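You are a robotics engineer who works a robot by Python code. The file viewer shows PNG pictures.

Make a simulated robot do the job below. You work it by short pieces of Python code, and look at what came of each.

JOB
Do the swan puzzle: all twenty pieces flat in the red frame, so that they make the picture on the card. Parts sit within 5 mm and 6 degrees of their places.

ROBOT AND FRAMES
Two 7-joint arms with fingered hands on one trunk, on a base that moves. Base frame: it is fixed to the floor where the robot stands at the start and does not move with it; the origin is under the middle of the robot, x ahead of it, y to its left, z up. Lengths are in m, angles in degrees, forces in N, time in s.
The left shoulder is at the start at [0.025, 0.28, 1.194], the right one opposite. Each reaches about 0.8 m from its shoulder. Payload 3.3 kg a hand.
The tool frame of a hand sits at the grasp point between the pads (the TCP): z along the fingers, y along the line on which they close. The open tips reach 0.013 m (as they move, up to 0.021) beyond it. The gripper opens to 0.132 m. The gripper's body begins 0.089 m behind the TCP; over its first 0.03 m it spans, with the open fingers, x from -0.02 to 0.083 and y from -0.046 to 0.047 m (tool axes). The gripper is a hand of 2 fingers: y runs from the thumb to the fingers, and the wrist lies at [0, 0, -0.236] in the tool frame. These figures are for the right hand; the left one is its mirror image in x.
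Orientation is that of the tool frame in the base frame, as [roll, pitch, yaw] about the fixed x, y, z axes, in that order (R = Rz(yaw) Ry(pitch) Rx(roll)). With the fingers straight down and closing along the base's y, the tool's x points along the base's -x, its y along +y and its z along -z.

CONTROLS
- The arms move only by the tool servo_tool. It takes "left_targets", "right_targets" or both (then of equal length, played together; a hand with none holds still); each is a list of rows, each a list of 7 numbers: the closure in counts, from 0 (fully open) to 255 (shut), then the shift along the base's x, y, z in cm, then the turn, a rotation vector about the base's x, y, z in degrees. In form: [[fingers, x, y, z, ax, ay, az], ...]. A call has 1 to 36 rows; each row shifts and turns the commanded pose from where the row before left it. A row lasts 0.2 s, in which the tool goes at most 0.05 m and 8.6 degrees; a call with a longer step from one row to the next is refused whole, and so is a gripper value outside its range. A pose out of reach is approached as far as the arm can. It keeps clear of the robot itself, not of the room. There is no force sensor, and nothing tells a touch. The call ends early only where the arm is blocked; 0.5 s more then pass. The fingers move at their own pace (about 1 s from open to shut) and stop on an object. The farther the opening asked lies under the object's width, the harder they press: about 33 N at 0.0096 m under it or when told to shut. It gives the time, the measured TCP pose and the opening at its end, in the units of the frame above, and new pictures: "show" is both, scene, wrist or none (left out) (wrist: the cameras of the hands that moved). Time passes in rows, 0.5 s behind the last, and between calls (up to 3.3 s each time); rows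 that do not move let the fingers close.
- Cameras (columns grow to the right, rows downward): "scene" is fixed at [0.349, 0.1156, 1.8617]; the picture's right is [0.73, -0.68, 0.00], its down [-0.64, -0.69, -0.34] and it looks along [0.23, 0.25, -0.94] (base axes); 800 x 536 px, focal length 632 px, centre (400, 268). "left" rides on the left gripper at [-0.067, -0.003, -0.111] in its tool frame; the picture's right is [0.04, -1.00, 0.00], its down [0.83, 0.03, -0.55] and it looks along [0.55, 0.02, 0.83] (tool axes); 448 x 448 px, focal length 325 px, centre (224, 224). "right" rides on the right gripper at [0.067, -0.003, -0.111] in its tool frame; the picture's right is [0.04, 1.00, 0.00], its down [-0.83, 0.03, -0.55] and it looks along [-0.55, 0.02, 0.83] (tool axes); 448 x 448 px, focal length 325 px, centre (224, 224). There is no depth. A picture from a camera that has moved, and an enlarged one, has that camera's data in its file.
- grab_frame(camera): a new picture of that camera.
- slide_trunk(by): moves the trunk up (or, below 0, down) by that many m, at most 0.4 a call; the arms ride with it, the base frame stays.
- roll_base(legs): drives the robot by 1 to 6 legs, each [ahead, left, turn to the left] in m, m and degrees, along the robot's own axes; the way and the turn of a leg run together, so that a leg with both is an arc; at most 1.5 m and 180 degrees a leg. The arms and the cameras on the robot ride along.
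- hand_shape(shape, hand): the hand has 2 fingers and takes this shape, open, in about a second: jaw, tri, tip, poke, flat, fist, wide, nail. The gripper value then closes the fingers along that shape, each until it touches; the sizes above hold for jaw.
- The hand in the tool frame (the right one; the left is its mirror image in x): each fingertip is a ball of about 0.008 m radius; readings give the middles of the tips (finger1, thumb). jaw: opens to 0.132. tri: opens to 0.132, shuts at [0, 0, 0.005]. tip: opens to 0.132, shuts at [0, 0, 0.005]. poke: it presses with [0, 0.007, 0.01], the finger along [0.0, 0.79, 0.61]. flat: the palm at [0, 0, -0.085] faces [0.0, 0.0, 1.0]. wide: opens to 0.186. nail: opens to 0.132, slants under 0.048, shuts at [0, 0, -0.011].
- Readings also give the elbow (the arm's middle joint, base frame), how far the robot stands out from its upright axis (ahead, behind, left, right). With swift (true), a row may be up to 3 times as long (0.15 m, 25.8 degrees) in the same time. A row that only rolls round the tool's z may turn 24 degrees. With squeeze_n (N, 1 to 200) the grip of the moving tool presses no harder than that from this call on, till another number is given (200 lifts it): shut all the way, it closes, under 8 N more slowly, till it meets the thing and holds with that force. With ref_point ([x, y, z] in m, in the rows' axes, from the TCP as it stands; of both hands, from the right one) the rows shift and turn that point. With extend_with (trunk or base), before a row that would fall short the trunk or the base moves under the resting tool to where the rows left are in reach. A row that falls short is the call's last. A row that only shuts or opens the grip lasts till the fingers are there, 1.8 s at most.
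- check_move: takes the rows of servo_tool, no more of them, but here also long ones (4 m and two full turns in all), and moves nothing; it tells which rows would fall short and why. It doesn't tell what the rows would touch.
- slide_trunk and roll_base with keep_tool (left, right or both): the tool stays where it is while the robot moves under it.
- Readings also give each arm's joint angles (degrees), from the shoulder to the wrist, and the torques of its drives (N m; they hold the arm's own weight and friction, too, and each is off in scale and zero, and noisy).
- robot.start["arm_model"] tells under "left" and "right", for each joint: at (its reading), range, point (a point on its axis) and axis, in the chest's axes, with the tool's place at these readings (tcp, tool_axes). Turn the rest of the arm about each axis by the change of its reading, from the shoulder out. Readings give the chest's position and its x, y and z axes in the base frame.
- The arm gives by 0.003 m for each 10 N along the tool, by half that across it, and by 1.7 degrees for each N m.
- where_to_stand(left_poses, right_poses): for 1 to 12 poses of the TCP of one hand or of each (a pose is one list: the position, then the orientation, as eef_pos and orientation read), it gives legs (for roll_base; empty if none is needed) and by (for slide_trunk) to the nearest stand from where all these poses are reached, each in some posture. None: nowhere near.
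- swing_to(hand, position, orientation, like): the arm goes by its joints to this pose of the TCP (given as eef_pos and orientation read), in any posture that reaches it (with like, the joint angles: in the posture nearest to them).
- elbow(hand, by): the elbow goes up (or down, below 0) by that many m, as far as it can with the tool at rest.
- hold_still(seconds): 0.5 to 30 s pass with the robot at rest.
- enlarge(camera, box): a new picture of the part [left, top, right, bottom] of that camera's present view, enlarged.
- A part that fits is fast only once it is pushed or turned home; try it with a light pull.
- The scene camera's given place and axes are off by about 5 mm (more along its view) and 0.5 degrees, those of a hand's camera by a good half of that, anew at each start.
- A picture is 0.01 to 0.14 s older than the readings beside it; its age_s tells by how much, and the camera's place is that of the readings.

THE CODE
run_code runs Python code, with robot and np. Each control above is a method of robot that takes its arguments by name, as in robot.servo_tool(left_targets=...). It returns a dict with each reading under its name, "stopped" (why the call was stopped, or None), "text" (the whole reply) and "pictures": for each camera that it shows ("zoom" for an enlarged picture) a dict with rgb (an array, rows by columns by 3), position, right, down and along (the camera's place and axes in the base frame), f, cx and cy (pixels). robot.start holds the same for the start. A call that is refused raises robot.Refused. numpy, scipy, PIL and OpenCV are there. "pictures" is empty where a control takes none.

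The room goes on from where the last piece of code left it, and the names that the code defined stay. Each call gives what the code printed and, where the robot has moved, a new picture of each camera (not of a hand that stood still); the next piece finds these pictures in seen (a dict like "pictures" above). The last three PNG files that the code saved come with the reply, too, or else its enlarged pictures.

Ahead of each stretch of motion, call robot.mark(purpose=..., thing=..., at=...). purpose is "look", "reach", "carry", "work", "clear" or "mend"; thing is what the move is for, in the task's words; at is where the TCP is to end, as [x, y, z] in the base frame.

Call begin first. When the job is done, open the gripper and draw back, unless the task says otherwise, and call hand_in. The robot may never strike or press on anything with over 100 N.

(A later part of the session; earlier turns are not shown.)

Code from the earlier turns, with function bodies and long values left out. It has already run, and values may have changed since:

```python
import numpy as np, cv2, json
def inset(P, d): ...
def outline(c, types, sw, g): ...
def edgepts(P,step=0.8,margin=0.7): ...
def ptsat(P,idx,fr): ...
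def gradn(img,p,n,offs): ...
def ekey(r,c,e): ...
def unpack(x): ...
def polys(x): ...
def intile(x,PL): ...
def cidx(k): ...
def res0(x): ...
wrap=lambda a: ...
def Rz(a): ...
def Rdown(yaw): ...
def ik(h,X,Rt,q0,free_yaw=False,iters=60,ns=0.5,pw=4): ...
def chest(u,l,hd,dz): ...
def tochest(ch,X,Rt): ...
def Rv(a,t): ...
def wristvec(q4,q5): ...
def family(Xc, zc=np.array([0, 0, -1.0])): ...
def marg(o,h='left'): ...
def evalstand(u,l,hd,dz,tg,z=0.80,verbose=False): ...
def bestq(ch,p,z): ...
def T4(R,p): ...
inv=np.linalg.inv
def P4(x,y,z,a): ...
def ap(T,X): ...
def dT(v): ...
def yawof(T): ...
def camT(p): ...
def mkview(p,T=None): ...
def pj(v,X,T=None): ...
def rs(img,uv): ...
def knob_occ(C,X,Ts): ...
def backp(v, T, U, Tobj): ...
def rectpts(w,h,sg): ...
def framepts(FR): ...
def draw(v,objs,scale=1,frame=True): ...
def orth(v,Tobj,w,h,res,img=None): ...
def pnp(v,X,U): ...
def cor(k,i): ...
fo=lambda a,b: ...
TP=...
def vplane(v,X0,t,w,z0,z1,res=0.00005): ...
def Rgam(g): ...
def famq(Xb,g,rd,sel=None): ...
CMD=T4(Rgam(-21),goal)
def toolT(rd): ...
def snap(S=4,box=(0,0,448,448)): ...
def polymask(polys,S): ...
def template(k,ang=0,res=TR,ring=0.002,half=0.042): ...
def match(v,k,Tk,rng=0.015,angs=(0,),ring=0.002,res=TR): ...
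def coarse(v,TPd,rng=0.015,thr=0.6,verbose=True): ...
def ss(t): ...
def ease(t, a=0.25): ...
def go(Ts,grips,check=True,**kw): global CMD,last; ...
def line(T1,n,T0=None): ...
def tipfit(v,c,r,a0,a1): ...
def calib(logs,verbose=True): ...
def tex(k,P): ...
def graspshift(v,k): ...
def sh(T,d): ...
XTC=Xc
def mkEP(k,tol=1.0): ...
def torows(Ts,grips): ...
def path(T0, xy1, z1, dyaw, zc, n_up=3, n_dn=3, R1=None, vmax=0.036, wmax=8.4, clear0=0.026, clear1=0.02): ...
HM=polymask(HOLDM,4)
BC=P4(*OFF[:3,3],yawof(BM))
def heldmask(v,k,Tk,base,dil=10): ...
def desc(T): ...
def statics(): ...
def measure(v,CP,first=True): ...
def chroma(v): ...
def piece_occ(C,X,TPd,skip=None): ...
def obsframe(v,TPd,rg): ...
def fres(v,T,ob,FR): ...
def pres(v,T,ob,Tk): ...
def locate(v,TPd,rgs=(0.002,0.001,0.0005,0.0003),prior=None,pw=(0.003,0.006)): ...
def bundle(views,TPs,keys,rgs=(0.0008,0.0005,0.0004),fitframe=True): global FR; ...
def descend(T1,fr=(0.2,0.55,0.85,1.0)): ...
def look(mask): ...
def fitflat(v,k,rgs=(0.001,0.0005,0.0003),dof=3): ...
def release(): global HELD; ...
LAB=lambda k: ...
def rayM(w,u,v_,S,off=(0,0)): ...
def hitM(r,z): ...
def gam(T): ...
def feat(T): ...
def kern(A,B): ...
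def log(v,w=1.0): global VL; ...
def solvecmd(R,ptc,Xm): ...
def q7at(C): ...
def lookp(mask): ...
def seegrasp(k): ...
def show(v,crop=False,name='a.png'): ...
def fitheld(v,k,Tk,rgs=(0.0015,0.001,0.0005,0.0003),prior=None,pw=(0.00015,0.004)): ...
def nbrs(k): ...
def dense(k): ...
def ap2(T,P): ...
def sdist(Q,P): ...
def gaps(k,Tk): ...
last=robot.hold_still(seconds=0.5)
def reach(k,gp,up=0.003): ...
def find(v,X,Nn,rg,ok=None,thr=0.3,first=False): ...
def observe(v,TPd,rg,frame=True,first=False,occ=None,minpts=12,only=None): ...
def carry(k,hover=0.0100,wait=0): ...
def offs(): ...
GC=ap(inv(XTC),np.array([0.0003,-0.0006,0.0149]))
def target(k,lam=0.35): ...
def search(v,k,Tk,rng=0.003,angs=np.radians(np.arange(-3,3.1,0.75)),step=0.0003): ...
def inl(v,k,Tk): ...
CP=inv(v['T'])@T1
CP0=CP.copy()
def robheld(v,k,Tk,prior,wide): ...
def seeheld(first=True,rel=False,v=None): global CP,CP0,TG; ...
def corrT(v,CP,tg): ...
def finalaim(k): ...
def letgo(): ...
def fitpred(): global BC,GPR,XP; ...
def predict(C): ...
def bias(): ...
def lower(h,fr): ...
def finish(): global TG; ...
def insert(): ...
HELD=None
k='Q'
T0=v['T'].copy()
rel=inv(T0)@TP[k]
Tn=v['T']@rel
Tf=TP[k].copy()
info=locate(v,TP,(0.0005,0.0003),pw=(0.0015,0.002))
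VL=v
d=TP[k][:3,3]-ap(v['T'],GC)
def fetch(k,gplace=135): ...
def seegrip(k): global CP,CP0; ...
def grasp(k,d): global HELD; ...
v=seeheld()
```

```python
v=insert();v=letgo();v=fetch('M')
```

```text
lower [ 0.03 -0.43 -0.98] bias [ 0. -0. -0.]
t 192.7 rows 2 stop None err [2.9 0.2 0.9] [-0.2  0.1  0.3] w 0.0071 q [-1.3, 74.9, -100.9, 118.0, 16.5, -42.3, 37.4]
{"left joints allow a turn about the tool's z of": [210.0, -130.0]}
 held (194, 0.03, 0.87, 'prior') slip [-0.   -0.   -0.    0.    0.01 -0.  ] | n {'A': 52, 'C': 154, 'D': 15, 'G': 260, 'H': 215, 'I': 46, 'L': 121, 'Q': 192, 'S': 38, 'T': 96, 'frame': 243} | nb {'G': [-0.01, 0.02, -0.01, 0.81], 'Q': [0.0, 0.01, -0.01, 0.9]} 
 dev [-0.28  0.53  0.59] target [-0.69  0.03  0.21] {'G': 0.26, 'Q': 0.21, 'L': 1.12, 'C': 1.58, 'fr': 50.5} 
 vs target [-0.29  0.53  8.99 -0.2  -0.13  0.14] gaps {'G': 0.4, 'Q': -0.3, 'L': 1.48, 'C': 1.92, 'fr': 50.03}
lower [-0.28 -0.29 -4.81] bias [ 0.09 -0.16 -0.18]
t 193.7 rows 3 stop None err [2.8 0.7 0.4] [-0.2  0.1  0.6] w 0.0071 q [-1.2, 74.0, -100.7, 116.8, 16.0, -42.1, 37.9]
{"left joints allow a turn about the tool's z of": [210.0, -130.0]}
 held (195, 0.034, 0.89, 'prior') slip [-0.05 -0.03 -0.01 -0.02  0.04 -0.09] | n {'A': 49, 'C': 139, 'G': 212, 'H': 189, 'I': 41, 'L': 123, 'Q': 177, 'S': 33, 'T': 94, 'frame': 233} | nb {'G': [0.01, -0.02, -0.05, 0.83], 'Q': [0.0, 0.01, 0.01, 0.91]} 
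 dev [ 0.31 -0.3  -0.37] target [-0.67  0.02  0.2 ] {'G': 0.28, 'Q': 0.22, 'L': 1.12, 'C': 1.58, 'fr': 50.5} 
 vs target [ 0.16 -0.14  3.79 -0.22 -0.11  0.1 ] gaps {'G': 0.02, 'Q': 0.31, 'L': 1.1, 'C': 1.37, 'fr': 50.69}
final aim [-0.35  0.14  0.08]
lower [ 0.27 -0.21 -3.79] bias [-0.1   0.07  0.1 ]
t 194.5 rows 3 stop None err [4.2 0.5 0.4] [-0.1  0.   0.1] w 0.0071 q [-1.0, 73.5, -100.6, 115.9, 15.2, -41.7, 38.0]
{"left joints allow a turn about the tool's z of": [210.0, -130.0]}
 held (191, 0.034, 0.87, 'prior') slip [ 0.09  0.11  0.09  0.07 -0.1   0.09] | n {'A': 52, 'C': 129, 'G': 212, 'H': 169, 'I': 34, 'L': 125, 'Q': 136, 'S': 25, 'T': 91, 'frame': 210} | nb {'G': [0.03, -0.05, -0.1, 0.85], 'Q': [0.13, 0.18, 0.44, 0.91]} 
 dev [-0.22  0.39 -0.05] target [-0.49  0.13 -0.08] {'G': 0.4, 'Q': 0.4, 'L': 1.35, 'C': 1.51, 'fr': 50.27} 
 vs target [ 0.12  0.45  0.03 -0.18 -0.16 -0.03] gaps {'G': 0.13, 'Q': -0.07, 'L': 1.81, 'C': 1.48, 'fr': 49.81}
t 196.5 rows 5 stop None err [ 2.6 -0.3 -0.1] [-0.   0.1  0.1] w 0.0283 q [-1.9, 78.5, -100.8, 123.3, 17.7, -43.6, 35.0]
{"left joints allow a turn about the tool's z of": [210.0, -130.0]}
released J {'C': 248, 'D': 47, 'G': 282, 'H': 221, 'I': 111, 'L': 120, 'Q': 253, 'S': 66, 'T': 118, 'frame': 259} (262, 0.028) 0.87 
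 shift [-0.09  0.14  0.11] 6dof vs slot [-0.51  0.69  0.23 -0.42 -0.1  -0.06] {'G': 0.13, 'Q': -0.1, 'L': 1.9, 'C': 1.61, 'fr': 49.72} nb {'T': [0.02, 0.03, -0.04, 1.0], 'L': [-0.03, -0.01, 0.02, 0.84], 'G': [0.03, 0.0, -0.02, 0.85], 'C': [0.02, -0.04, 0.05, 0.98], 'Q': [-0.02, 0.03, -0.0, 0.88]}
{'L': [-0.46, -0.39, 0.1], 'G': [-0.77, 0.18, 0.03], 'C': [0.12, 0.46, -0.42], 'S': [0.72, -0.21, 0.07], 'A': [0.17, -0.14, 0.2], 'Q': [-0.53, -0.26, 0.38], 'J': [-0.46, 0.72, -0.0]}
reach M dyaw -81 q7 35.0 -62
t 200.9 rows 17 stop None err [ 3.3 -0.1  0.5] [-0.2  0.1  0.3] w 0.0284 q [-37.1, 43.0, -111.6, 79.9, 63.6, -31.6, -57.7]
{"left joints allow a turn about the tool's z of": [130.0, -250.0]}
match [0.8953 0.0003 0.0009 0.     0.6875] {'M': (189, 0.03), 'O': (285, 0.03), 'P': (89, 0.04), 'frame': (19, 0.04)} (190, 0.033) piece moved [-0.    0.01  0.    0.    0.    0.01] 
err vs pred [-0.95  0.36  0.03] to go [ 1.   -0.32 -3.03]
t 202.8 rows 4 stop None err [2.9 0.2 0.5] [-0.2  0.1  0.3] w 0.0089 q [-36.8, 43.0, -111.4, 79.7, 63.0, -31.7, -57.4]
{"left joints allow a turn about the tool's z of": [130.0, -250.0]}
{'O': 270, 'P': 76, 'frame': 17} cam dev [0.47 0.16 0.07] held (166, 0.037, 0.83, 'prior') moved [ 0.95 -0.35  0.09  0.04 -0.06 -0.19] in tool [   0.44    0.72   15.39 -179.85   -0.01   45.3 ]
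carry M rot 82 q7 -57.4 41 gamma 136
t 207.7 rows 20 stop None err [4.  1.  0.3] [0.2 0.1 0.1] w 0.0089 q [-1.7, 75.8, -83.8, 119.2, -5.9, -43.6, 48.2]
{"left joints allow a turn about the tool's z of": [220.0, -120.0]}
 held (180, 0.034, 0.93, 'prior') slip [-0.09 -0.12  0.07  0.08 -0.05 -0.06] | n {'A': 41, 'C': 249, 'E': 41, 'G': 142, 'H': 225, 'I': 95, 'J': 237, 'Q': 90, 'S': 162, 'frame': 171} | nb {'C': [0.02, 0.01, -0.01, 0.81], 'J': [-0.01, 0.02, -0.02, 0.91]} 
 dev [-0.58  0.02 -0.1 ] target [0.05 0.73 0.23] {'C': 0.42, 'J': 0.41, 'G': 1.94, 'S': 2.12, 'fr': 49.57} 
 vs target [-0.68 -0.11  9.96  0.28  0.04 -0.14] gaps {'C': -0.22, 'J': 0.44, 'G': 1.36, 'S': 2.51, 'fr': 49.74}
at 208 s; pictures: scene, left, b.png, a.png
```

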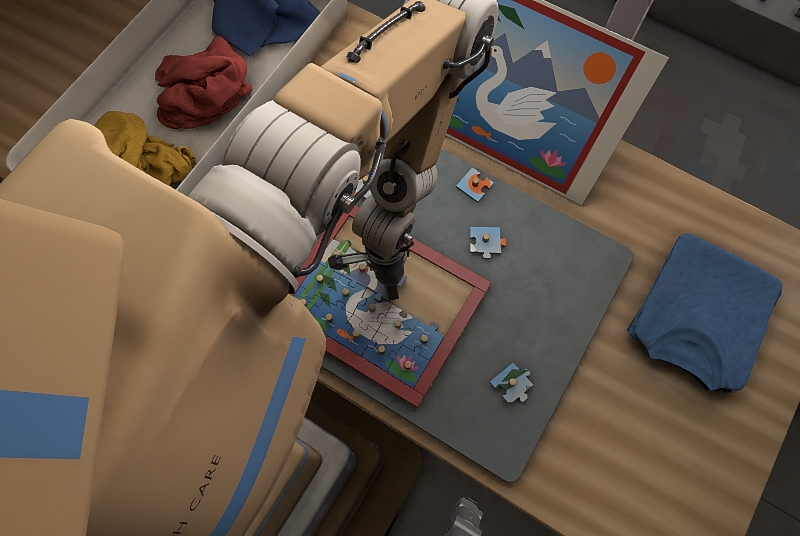

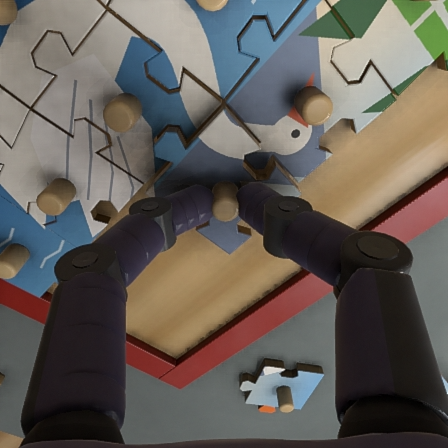

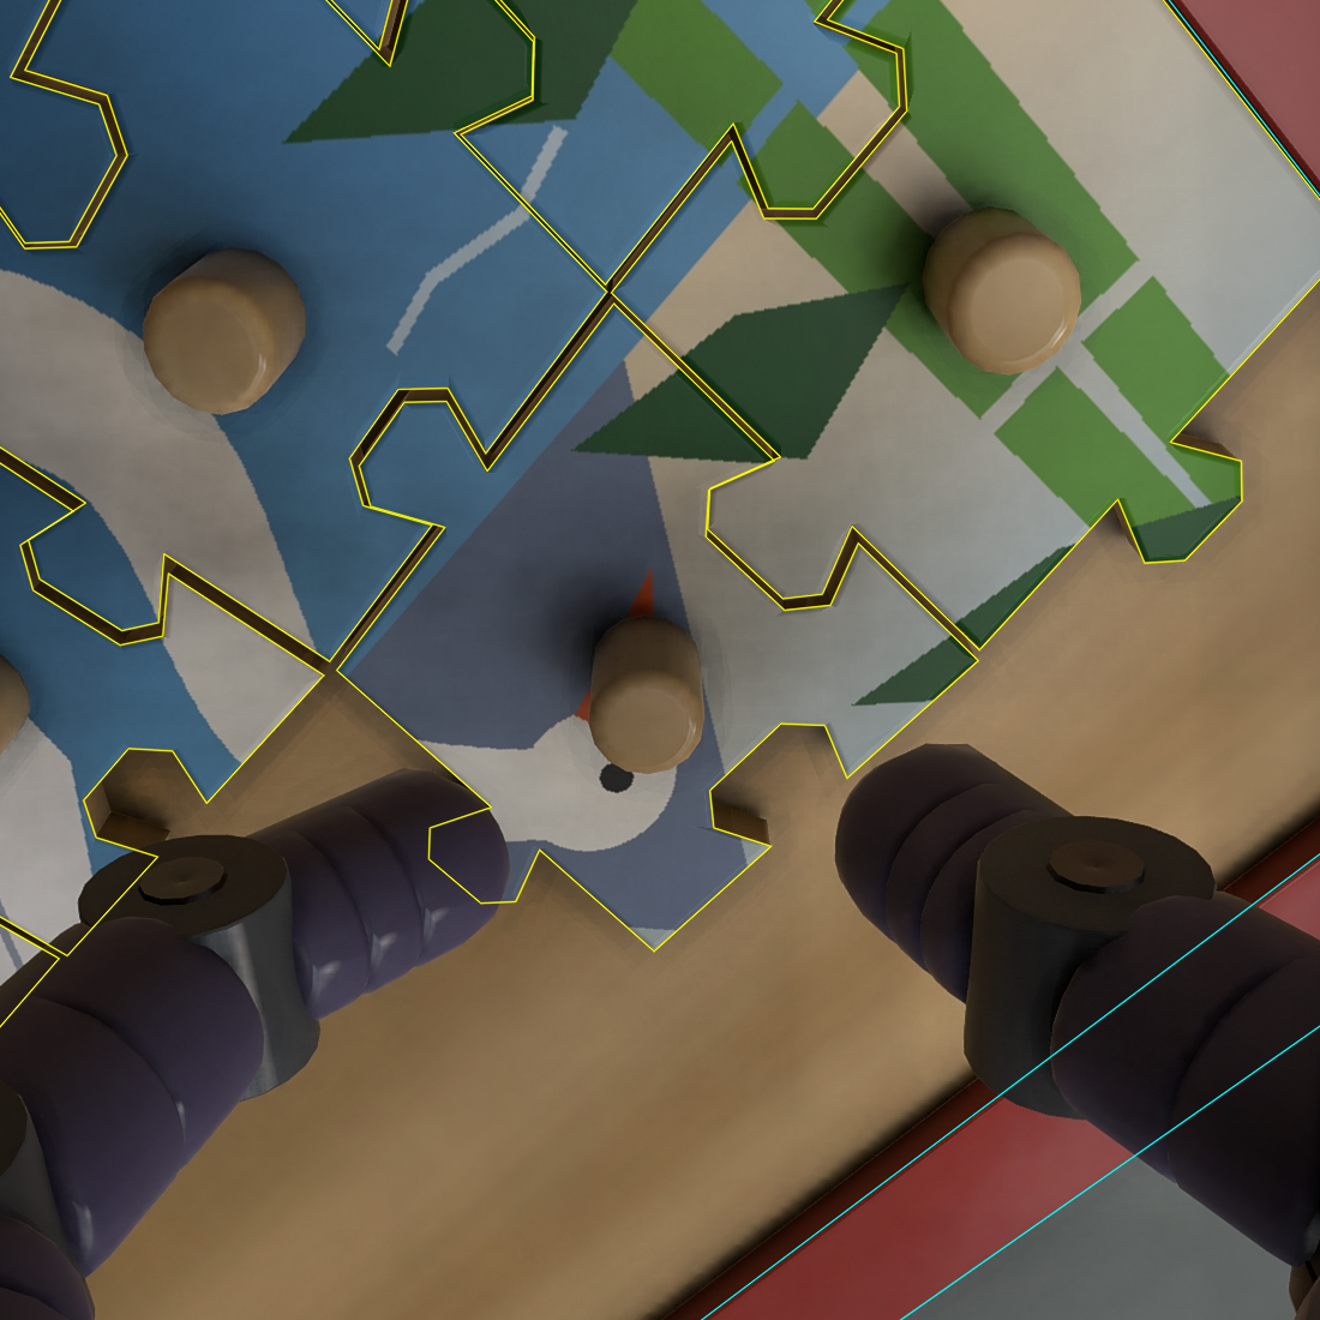

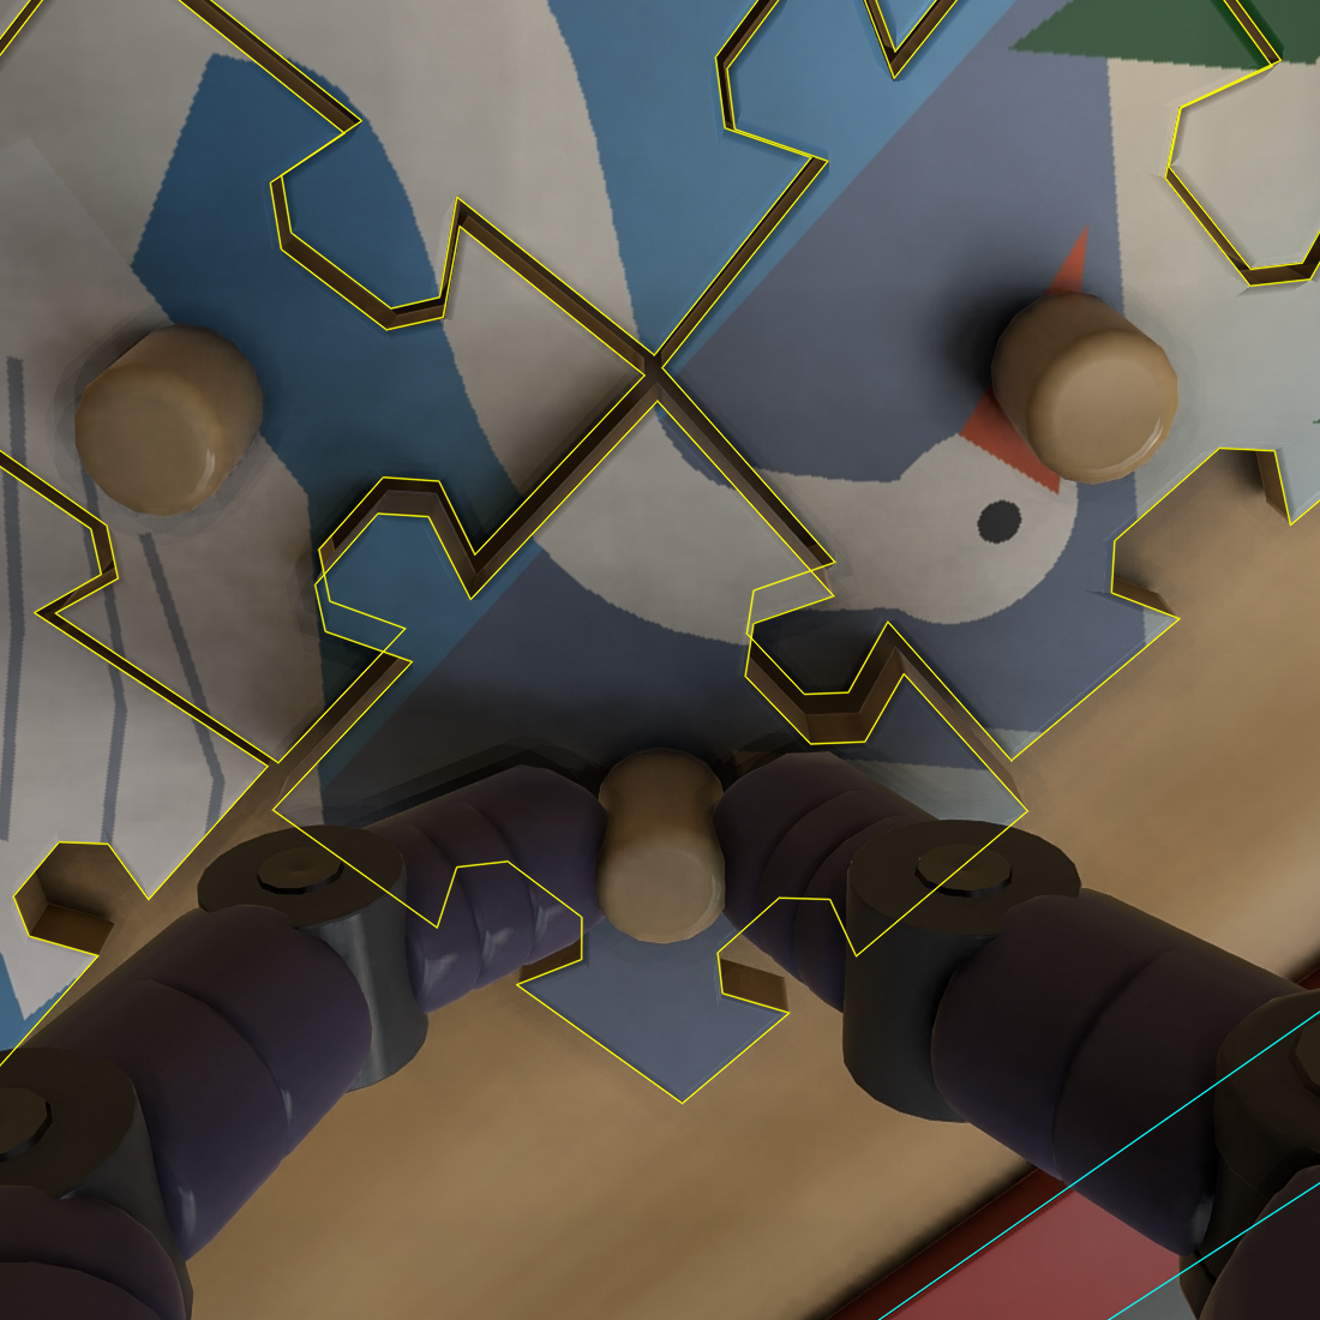

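```python
v=insert();v=letgo();v=fetch('O',165)
```

```text
lower [ 0.27 -0.63 -1.56] bias [ 0.  0. -0.]
t 208.2 rows 2 stop None err [ 1.9  0.6 -0.4] [0.1 0.  0.1] w 0.0089 q [-1.5, 75.5, -83.7, 118.9, -6.3, -43.4, 48.5]
{"left joints allow a turn about the tool's z of": [220.0, -120.0]}
 held (180, 0.034, 0.91, 'prior') slip [ 0.01  0.    0.01  0.01 -0.01 -0.  ] | n {'A': 40, 'C': 249, 'E': 40, 'G': 142, 'H': 224, 'I': 92, 'J': 271, 'Q': 86, 'S': 161, 'frame': 171} | nb {'C': [0.0, 0.0, 0.02, 0.82], 'J': [0.03, 0.0, 0.05, 0.94]} 
 dev [ 0.6  -0.03  0.23] target [0.06 0.75 0.21] {'C': 0.43, 'J': 0.41, 'G': 1.96, 'S': 2.13, 'fr': 49.55} 
 vs target [ 0.6  -0.07  8.63  0.29  0.01 -0.11] gaps {'C': 0.16, 'J': 0.19, 'G': 2.42, 'S': 1.76, 'fr': 49.67}
lower [-0.07  0.41 -4.56] bias [-0.18  0.01 -0.07]
t 209.3 rows 3 stop None err [ 1.1  1.  -0.5] [0.1 0.2 0.3] w 0.0089 q [-1.8, 74.7, -83.8, 117.7, -5.8, -43.0, 48.6]
{"left joints allow a turn about the tool's z of": [220.0, -120.0]}
 held (180, 0.036, 0.93, 'prior') slip [-0.01 -0.01 -0.    0.01 -0.   -0.14] | n {'A': 32, 'C': 220, 'E': 33, 'G': 146, 'H': 222, 'I': 90, 'J': 221, 'Q': 91, 'S': 135, 'frame': 171} | nb {'C': [-0.05, -0.05, 0.22, 0.98], 'J': [-0.14, -0.06, -0.11, 0.94]} 
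 dev [-0.86 -0.69 -0.61] target [-0.08  0.65  0.23] {'C': 0.46, 'J': 0.41, 'G': 1.79, 'S': 2.14, 'fr': 49.64} 
 vs target [-0.55 -0.61  3.46  0.23  0.08  0.21] gaps {'C': -0.03, 'J': -0.06, 'G': 1.06, 'S': 2.13, 'fr': 50.17}
final aim [0.14 0.3  0.09]
lower [ 0.03 -0.44 -3.64] bias [0.34 0.35 0.28]
t 210.0 rows 3 stop None err [1.5 1.4 0.5] [0.3 0.1 0.2] w 0.0089 q [-1.6, 74.1, -83.7, 116.8, -6.2, -42.7, 48.2]
{"left joints allow a turn about the tool's z of": [220.0, -120.0]}
 held (177, 0.031, 0.82, 'prior') slip [ 0.04  0.11 -0.05 -0.13  0.   -0.03] | n {'A': 26, 'C': 218, 'E': 30, 'G': 145, 'H': 223, 'I': 88, 'J': 221, 'Q': 88, 'S': 133, 'frame': 156} | nb {'C': [0.0, -0.05, 0.05, 0.95], 'J': [0.0, -0.05, -0.13, 0.94]} 
 dev [ 0.22 -0.07  0.19] target [-0.11  0.56  0.26] {'C': 0.48, 'J': 0.43, 'G': 1.72, 'S': 2.09, 'fr': 49.72} 
 vs target [ 0.17 -0.57 -0.04  0.03  0.15 -0.35] gaps {'C': 0.24, 'J': -0.04, 'G': 1.55, 'S': 1.6, 'fr': 50.44}
t 212.4 rows 5 stop None err [2.6 1.5 0.9] [0.4 0.  0.3] w 0.0288 q [-1.7, 79.3, -83.1, 124.3, -7.2, -44.9, 49.6]
{"left joints allow a turn about the tool's z of": [220.0, -120.0]}
released M {'A': 108, 'C': 300, 'E': 110, 'G': 146, 'H': 227, 'I': 110, 'J': 302, 'N': 52, 'Q': 117, 'R': 41, 'S': 223, 'frame': 232} (284, 0.035) 0.95 
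 shift [-0.08  0.11  0.31] 6dof vs slot [-0.06  0.07  0.13 -0.17  0.01  0.19] {'C': 0.22, 'J': -0.01, 'G': 1.58, 'S': 1.66, 'fr': 50.2} nb {'G': [0.0, 0.02, -0.03, 0.98], 'C': [-0.01, -0.02, -0.02, 0.98], 'S': [-0.02, 0.02, 0.02, 0.84], 'Q': [-0.08, 0.05, -0.06, 0.74], 'J': [0.02, -0.02, 0.04, 0.87]}
{'G': [-0.77, 0.2, 0.0], 'C': [0.08, 0.36, -0.16], 'S': [0.69, -0.18, 0.09], 'A': [0.17, -0.14, 0.2], 'Q': [-0.61, -0.21, 0.32], 'J': [-0.56, 0.62, -0.17], 'M': [-0.02, 0.09, 0.23]}
reach O dyaw -144 q7 49.6 -146
t 217.5 rows 25 stop None err [ 3.3  2.3 -0.4] [-0.1  0.4  0.4] w 0.0288 q [-34.1, 41.2, -102.0, 98.5, 64.2, -42.4, -140.9]
{"left joints allow a turn about the tool's z of": [50.0, -330.0]}
match [ 0.8847 -0.0009  0.0003  0.      0.6751] {'O': (211, 0.03), 'frame': (51, 0.01)} (211, 0.033) piece moved [ 0.01 -0.    0.    0.    0.    0.01] 
err vs pred [-0.84  0.31  0.14] to go [ 0.85 -0.25 -3.14]
t 219.1 rows 4 stop None err [2.  2.6 0.3] [-0.   0.4  0.4] w 0.0097 q [-33.8, 41.1, -101.8, 98.1, 63.3, -42.6, -140.2]
{"left joints allow a turn about the tool's z of": [50.0, -330.0]}
{'frame': 53} cam dev [-0.19 -0.06 -0.04] held (196, 0.032, 0.93, 'free') moved [ 1.94 -0.46  0.39  0.06 -0.75 -2.38] in tool [  0.25   1.21  14.97 179.9    0.67  77.61]
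carry O rot 177 q7 -140.2 75 gamma 168
t 225.7 rows 32 stop None err [ 2.1  0.6 -0.4] [0.1 0.  0.2] w 0.0087 q [-8.8, 71.5, -58.2, 116.5, -29.5, -42.4, 88.7]
{"left joints allow a turn about the tool's z of": [260.0, -90.0]}
 held (178, 0.034, 0.87, 'prior') slip [-0.12 -0.02 -0.05  0.06  0.08 -1.28] | n {'A': 253, 'C': 158, 'D': 98, 'G': 61, 'H': 159, 'J': 134, 'M': 195, 'N': 70, 'S': 171, 'frame': 173} | nb {'S': [-0.02, -0.0, -0.02, 0.74], 'M': [-0.06, -0.01, -0.01, 0.95]} 
 dev [-0.11  0.35 -0.77] target [0.42 0.26 0.25] {'S': 0.4, 'M': 0.41, 'C': 1.14, 'A': 1.29, 'fr': 40.36} 
 vs target [-0.21  0.32  9.18 -0.   -0.39 -1.25] gaps {'S': -0.63, 'M': -0.46, 'C': 1.45, 'A': 1.38, 'fr': 40.7}
at 226 s; pictures: scene, left, b.png, a.png
```

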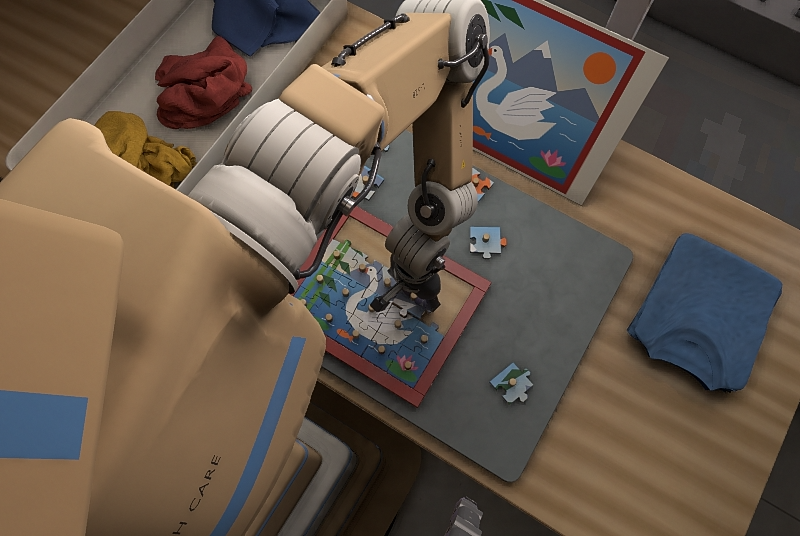

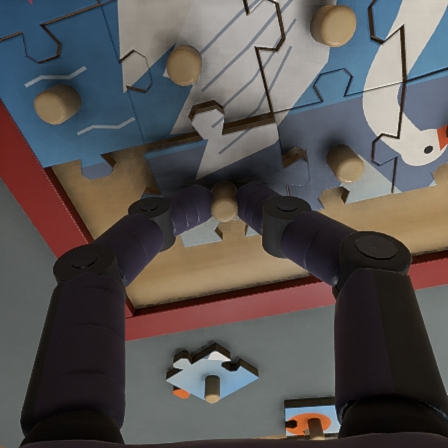

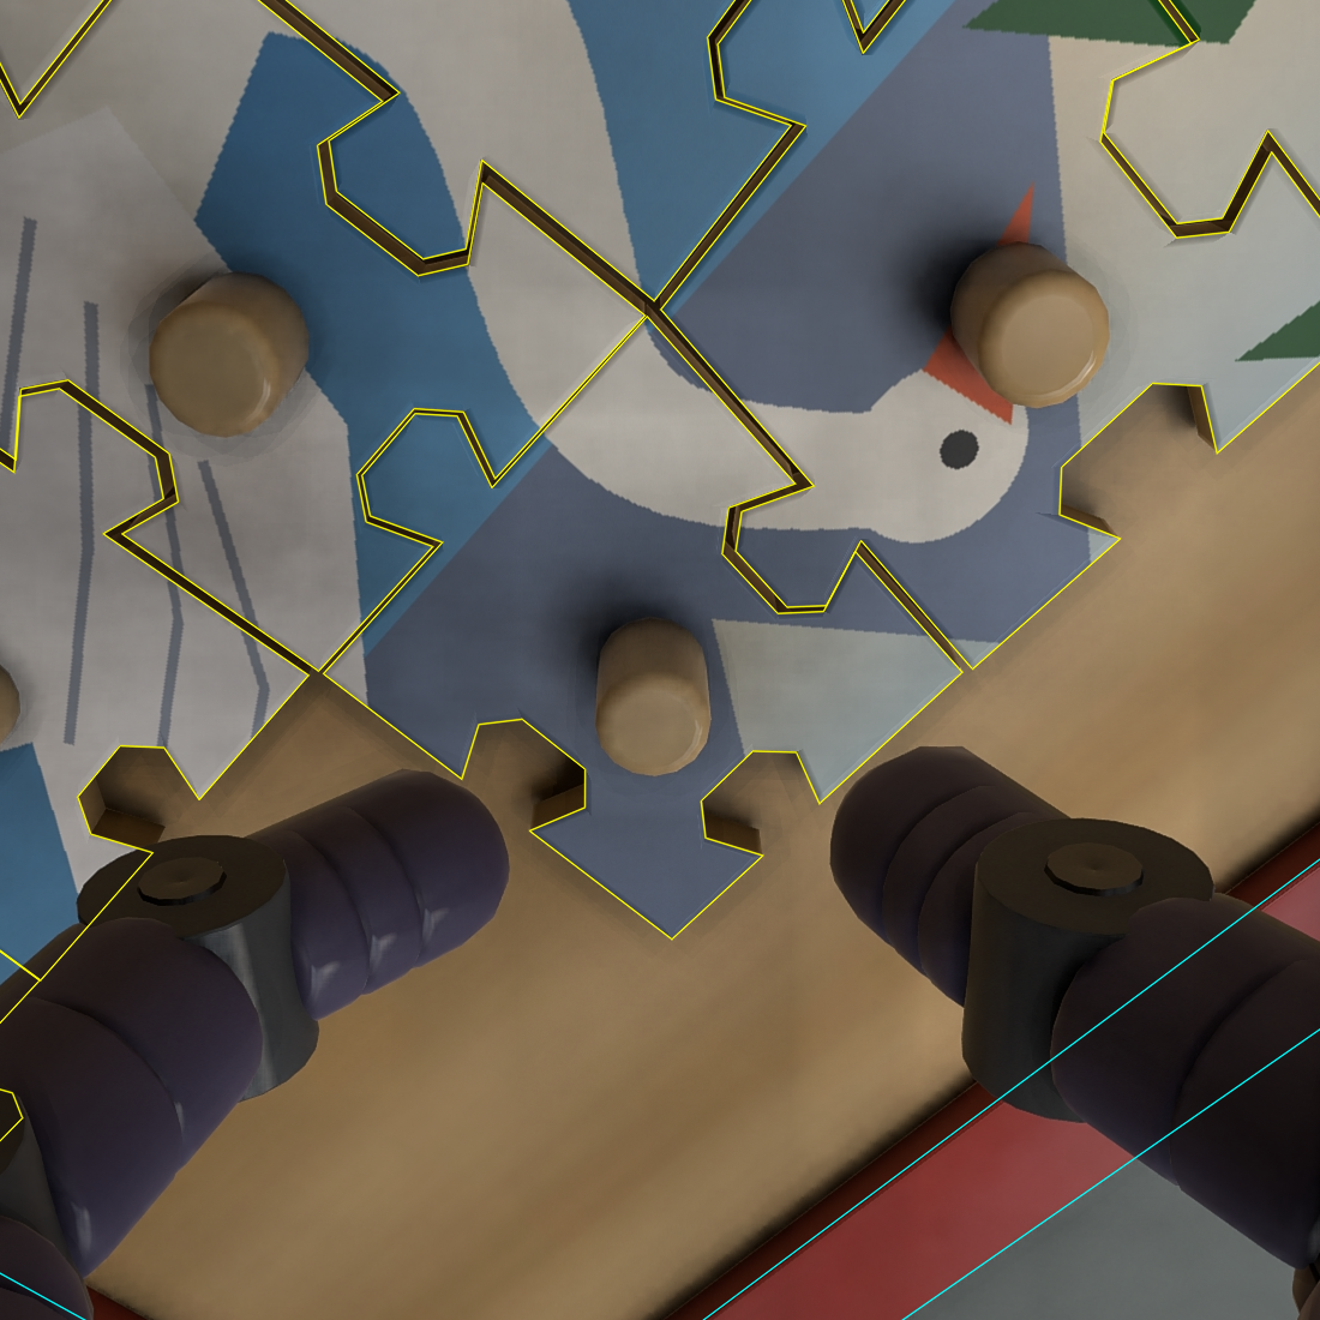

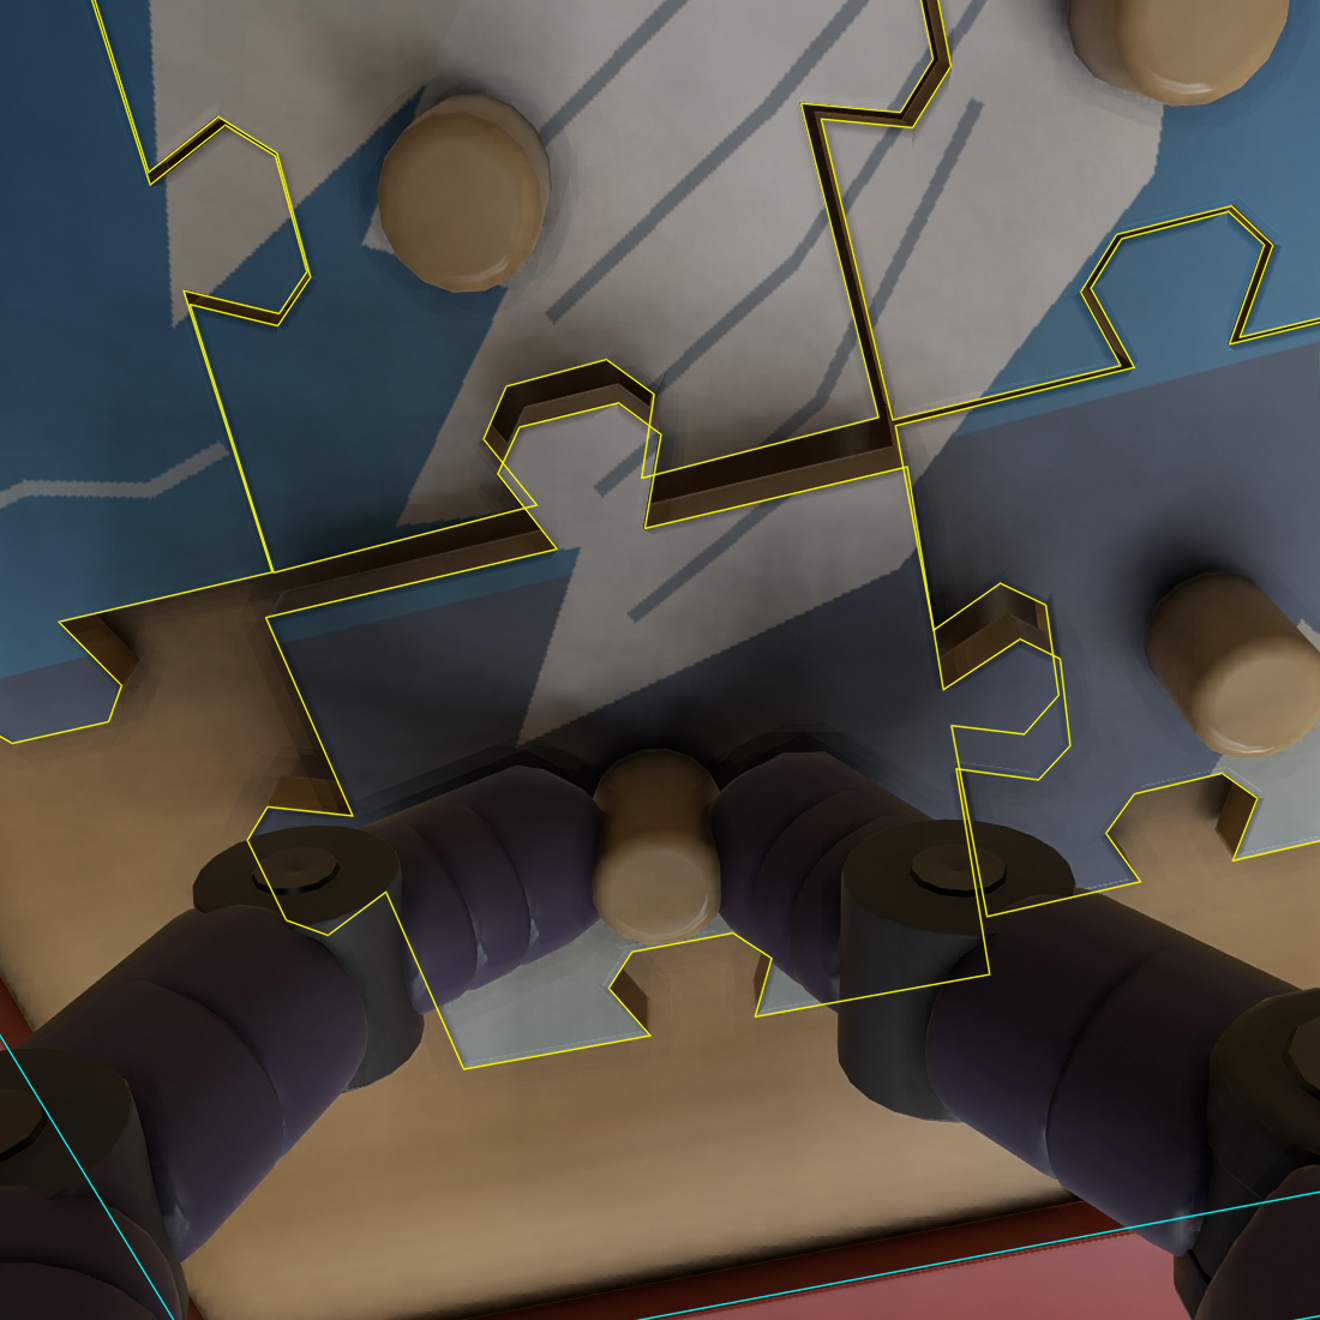

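```python
v=insert();v=letgo();v=fetch('F')
```

```text
lower [-0.28 -0.27 -0.78] bias [-0.  0. -0.]
t 226.3 rows 2 stop None err [ 3.3  1.  -0.7] [0.3 0.1 0.2] w 0.0087 q [-8.7, 71.3, -57.9, 116.3, -30.0, -42.3, 90.0]
{"left joints allow a turn about the tool's z of": [260.0, -80.0]}
 held (184, 0.031, 0.9, 'prior') slip [ 0.01  0.   -0.01 -0.   -0.   -0.02] | n {'A': 259, 'C': 170, 'D': 102, 'G': 61, 'H': 159, 'J': 133, 'M': 185, 'N': 72, 'S': 173, 'frame': 172} | nb {'S': [-0.01, 0.0, 0.02, 0.73], 'M': [-0.01, -0.0, 0.03, 0.93]} 
 dev [ 0.51 -0.15  0.15] target [0.41 0.26 0.24] {'S': 0.4, 'M': 0.41, 'C': 1.13, 'A': 1.29, 'fr': 40.37} 
 vs target [ 0.5  -0.15  8.54 -0.09 -0.3  -0.01] gaps {'S': 0.16, 'M': 0.08, 'C': 1.55, 'A': 1.11, 'fr': 39.87}
lower [ 0.02  0.37 -4.49] bias [-0.17  0.04 -0.05]
t 227.2 rows 3 stop None err [ 2.1  2.2 -0.6] [0.3 0.1 0.2] w 0.0087 q [-8.8, 70.6, -58.1, 115.3, -29.4, -42.1, 89.2]
{"left joints allow a turn about the tool's z of": [260.0, -90.0]}
 held (186, 0.031, 0.91, 'prior') slip [-0.03 -0.01  0.02  0.01  0.01 -0.01] | n {'A': 249, 'C': 171, 'D': 82, 'G': 62, 'H': 158, 'J': 127, 'M': 169, 'N': 68, 'S': 122, 'frame': 166} | nb {'S': [0.0, 0.01, -0.06, 0.78], 'M': [-0.0, -0.0, -0.0, 0.85]} 
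 dev [ 0.08 -0.46  0.12] target [0.42 0.27 0.26] {'S': 0.4, 'M': 0.41, 'C': 1.15, 'A': 1.31, 'fr': 40.36} 
 vs target [ 0.17 -0.52  4.19 -0.07 -0.3  -0.03] gaps {'S': 0.5, 'M': -0.12, 'C': 1.18, 'A': 0.76, 'fr': 40.19}
final aim [0.27 0.11 0.1 ]
lower [ 0.05  0.23 -4.  ] bias [-0.13  0.26 -0.09]
t 227.9 rows 3 stop None err [1.1 2.2 1.3] [0.3 0.1 0.3] w 0.0087 q [-9.0, 70.1, -58.3, 114.5, -28.7, -41.9, 88.4]
{"left joints allow a turn about the tool's z of": [260.0, -90.0]}
 held (189, 0.034, 0.94, 'prior') slip [ 0.04 -0.   -0.03 -0.04  0.    0.14] | n {'A': 240, 'C': 169, 'D': 73, 'G': 61, 'H': 158, 'J': 126, 'M': 161, 'N': 64, 'S': 142, 'frame': 159} | nb {'S': [-0.06, 0.03, 0.25, 0.89], 'M': [0.01, -0.01, 0.01, 0.95]} 
 dev [-0.92  0.12  0.38] target [0.33 0.22 0.18] {'S': 0.44, 'M': 0.45, 'C': 1.03, 'A': 1.25, 'fr': 40.46} 
 vs target [-0.85 -0.25  0.53 -0.11 -0.23  0.17] gaps {'S': -0.14, 'M': 0.08, 'C': 0.21, 'A': 1.51, 'fr': 41.29}
t 230.1 rows 5 stop None err [ 2.7  0.5 -0.6] [0.3 0.1 0.3] w 0.0285 q [-8.6, 75.1, -57.0, 122.0, -32.8, -43.2, 94.4]
{"left joints allow a turn about the tool's z of": [270.0, -80.0]}
released O {'A': 293, 'C': 164, 'D': 190, 'G': 86, 'H': 250, 'J': 186, 'M': 254, 'N': 88, 'S': 210, 'frame': 187} (242, 0.023) 0.95 
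 shift [0.19 0.09 0.08] 6dof vs slot [-0.33 -0.    0.2   0.01 -0.12  0.38] {'S': 0.09, 'M': 0.25, 'C': 0.45, 'A': 1.46, 'fr': 41.09} nb {'C': [-0.03, -0.0, 0.0, 0.92], 'S': [-0.04, 0.02, 0.01, 0.92], 'A': [0.02, 0.0, 0.01, 0.97], 'J': [0.05, -0.03, 0.04, 1.0], 'M': [-0.02, 0.02, -0.03, 0.95]}
{'C': [0.05, 0.35, -0.16], 'S': [0.56, -0.13, 0.3], 'A': [0.2, -0.14, 0.2], 'Q': [-0.61, -0.21, 0.32], 'J': [-0.5, 0.59, -0.13], 'M': [-0.1, 0.09, 0.24], 'O': [-0.32, 0.06, 0.43]}
reach F dyaw -218 q7 94.4 -142
t 236.9 rows 33 stop None err [ 3.8  1.2 -2. ] [0.  0.2 0.3] w 0.0285 q [-32.4, 77.8, -82.2, 87.8, 25.2, -8.3, -144.5]
{"left joints allow a turn about the tool's z of": [30.0, -320.0]}
match [0.8684 0.0015 0.0015 0.     0.5966] {'B': (177, 0.03), 'F': (189, 0.03), 'K': (79, 0.03), 'frame': (50, 0.1)} (189, 0.025) piece moved [-0.    0.    0.    0.    0.    0.04] 
err vs pred [ 1.27  1.23 -0.57] to go [-1.33 -1.21 -2.43]
t 238.6 rows 4 stop None err [ 4.2  1.8 -1.1] [0.  0.2 0.3] w 0.0071 q [-32.4, 77.3, -82.2, 87.5, 25.2, -8.4, -144.6]
{"left joints allow a turn about the tool's z of": [30.0, -320.0]}
{'B': 175, 'K': 65, 'frame': 40} cam dev [-0.1  -0.01  0.  ] held (167, 0.007, 0.92, 'prior') moved [ 1.53 -0.2  -0.01 -0.05 -0.    0.19] in tool [  1.16   0.57  15.41 179.8    0.08  44.93]
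carry F rot 184 q7 -144.6 61 gamma 135
t 245.1 rows 32 stop None err [2.5 1.7 0.6] [-0.1 -0.  -0.1] w 0.0078 q [1.7, 67.4, -55.6, 112.7, -45.2, -40.2, 62.9]
{"left joints allow a turn about the tool's z of": [240.0, -110.0]}
 held (167, 0.032, 0.92, 'prior') slip [-0.02 -0.04 -0.06 -0.07  0.14 -0.02] | n {'A': 228, 'M': 98, 'N': 110, 'O': 292, 'R': 43, 'S': 141, 'frame': 137} | nb {'A': [-0.02, -0.01, 0.01, 0.86], 'O': [-0.01, 0.01, 0.01, 0.98]} 
 dev [ 0.57 -0.67  0.17] target [ 0.05  0.25 -0.08] {'A': 0.45, 'O': 0.42, 'S': 0.96, 'fr': 1.01} 
 vs target [ 0.57 -0.71 10.11 -0.22  0.06 -0.19] gaps {'A': 0.1, 'O': -0.41, 'S': 0.8, 'fr': 0.36}
at 245 s; pictures: scene, left, b.png, a.png
```

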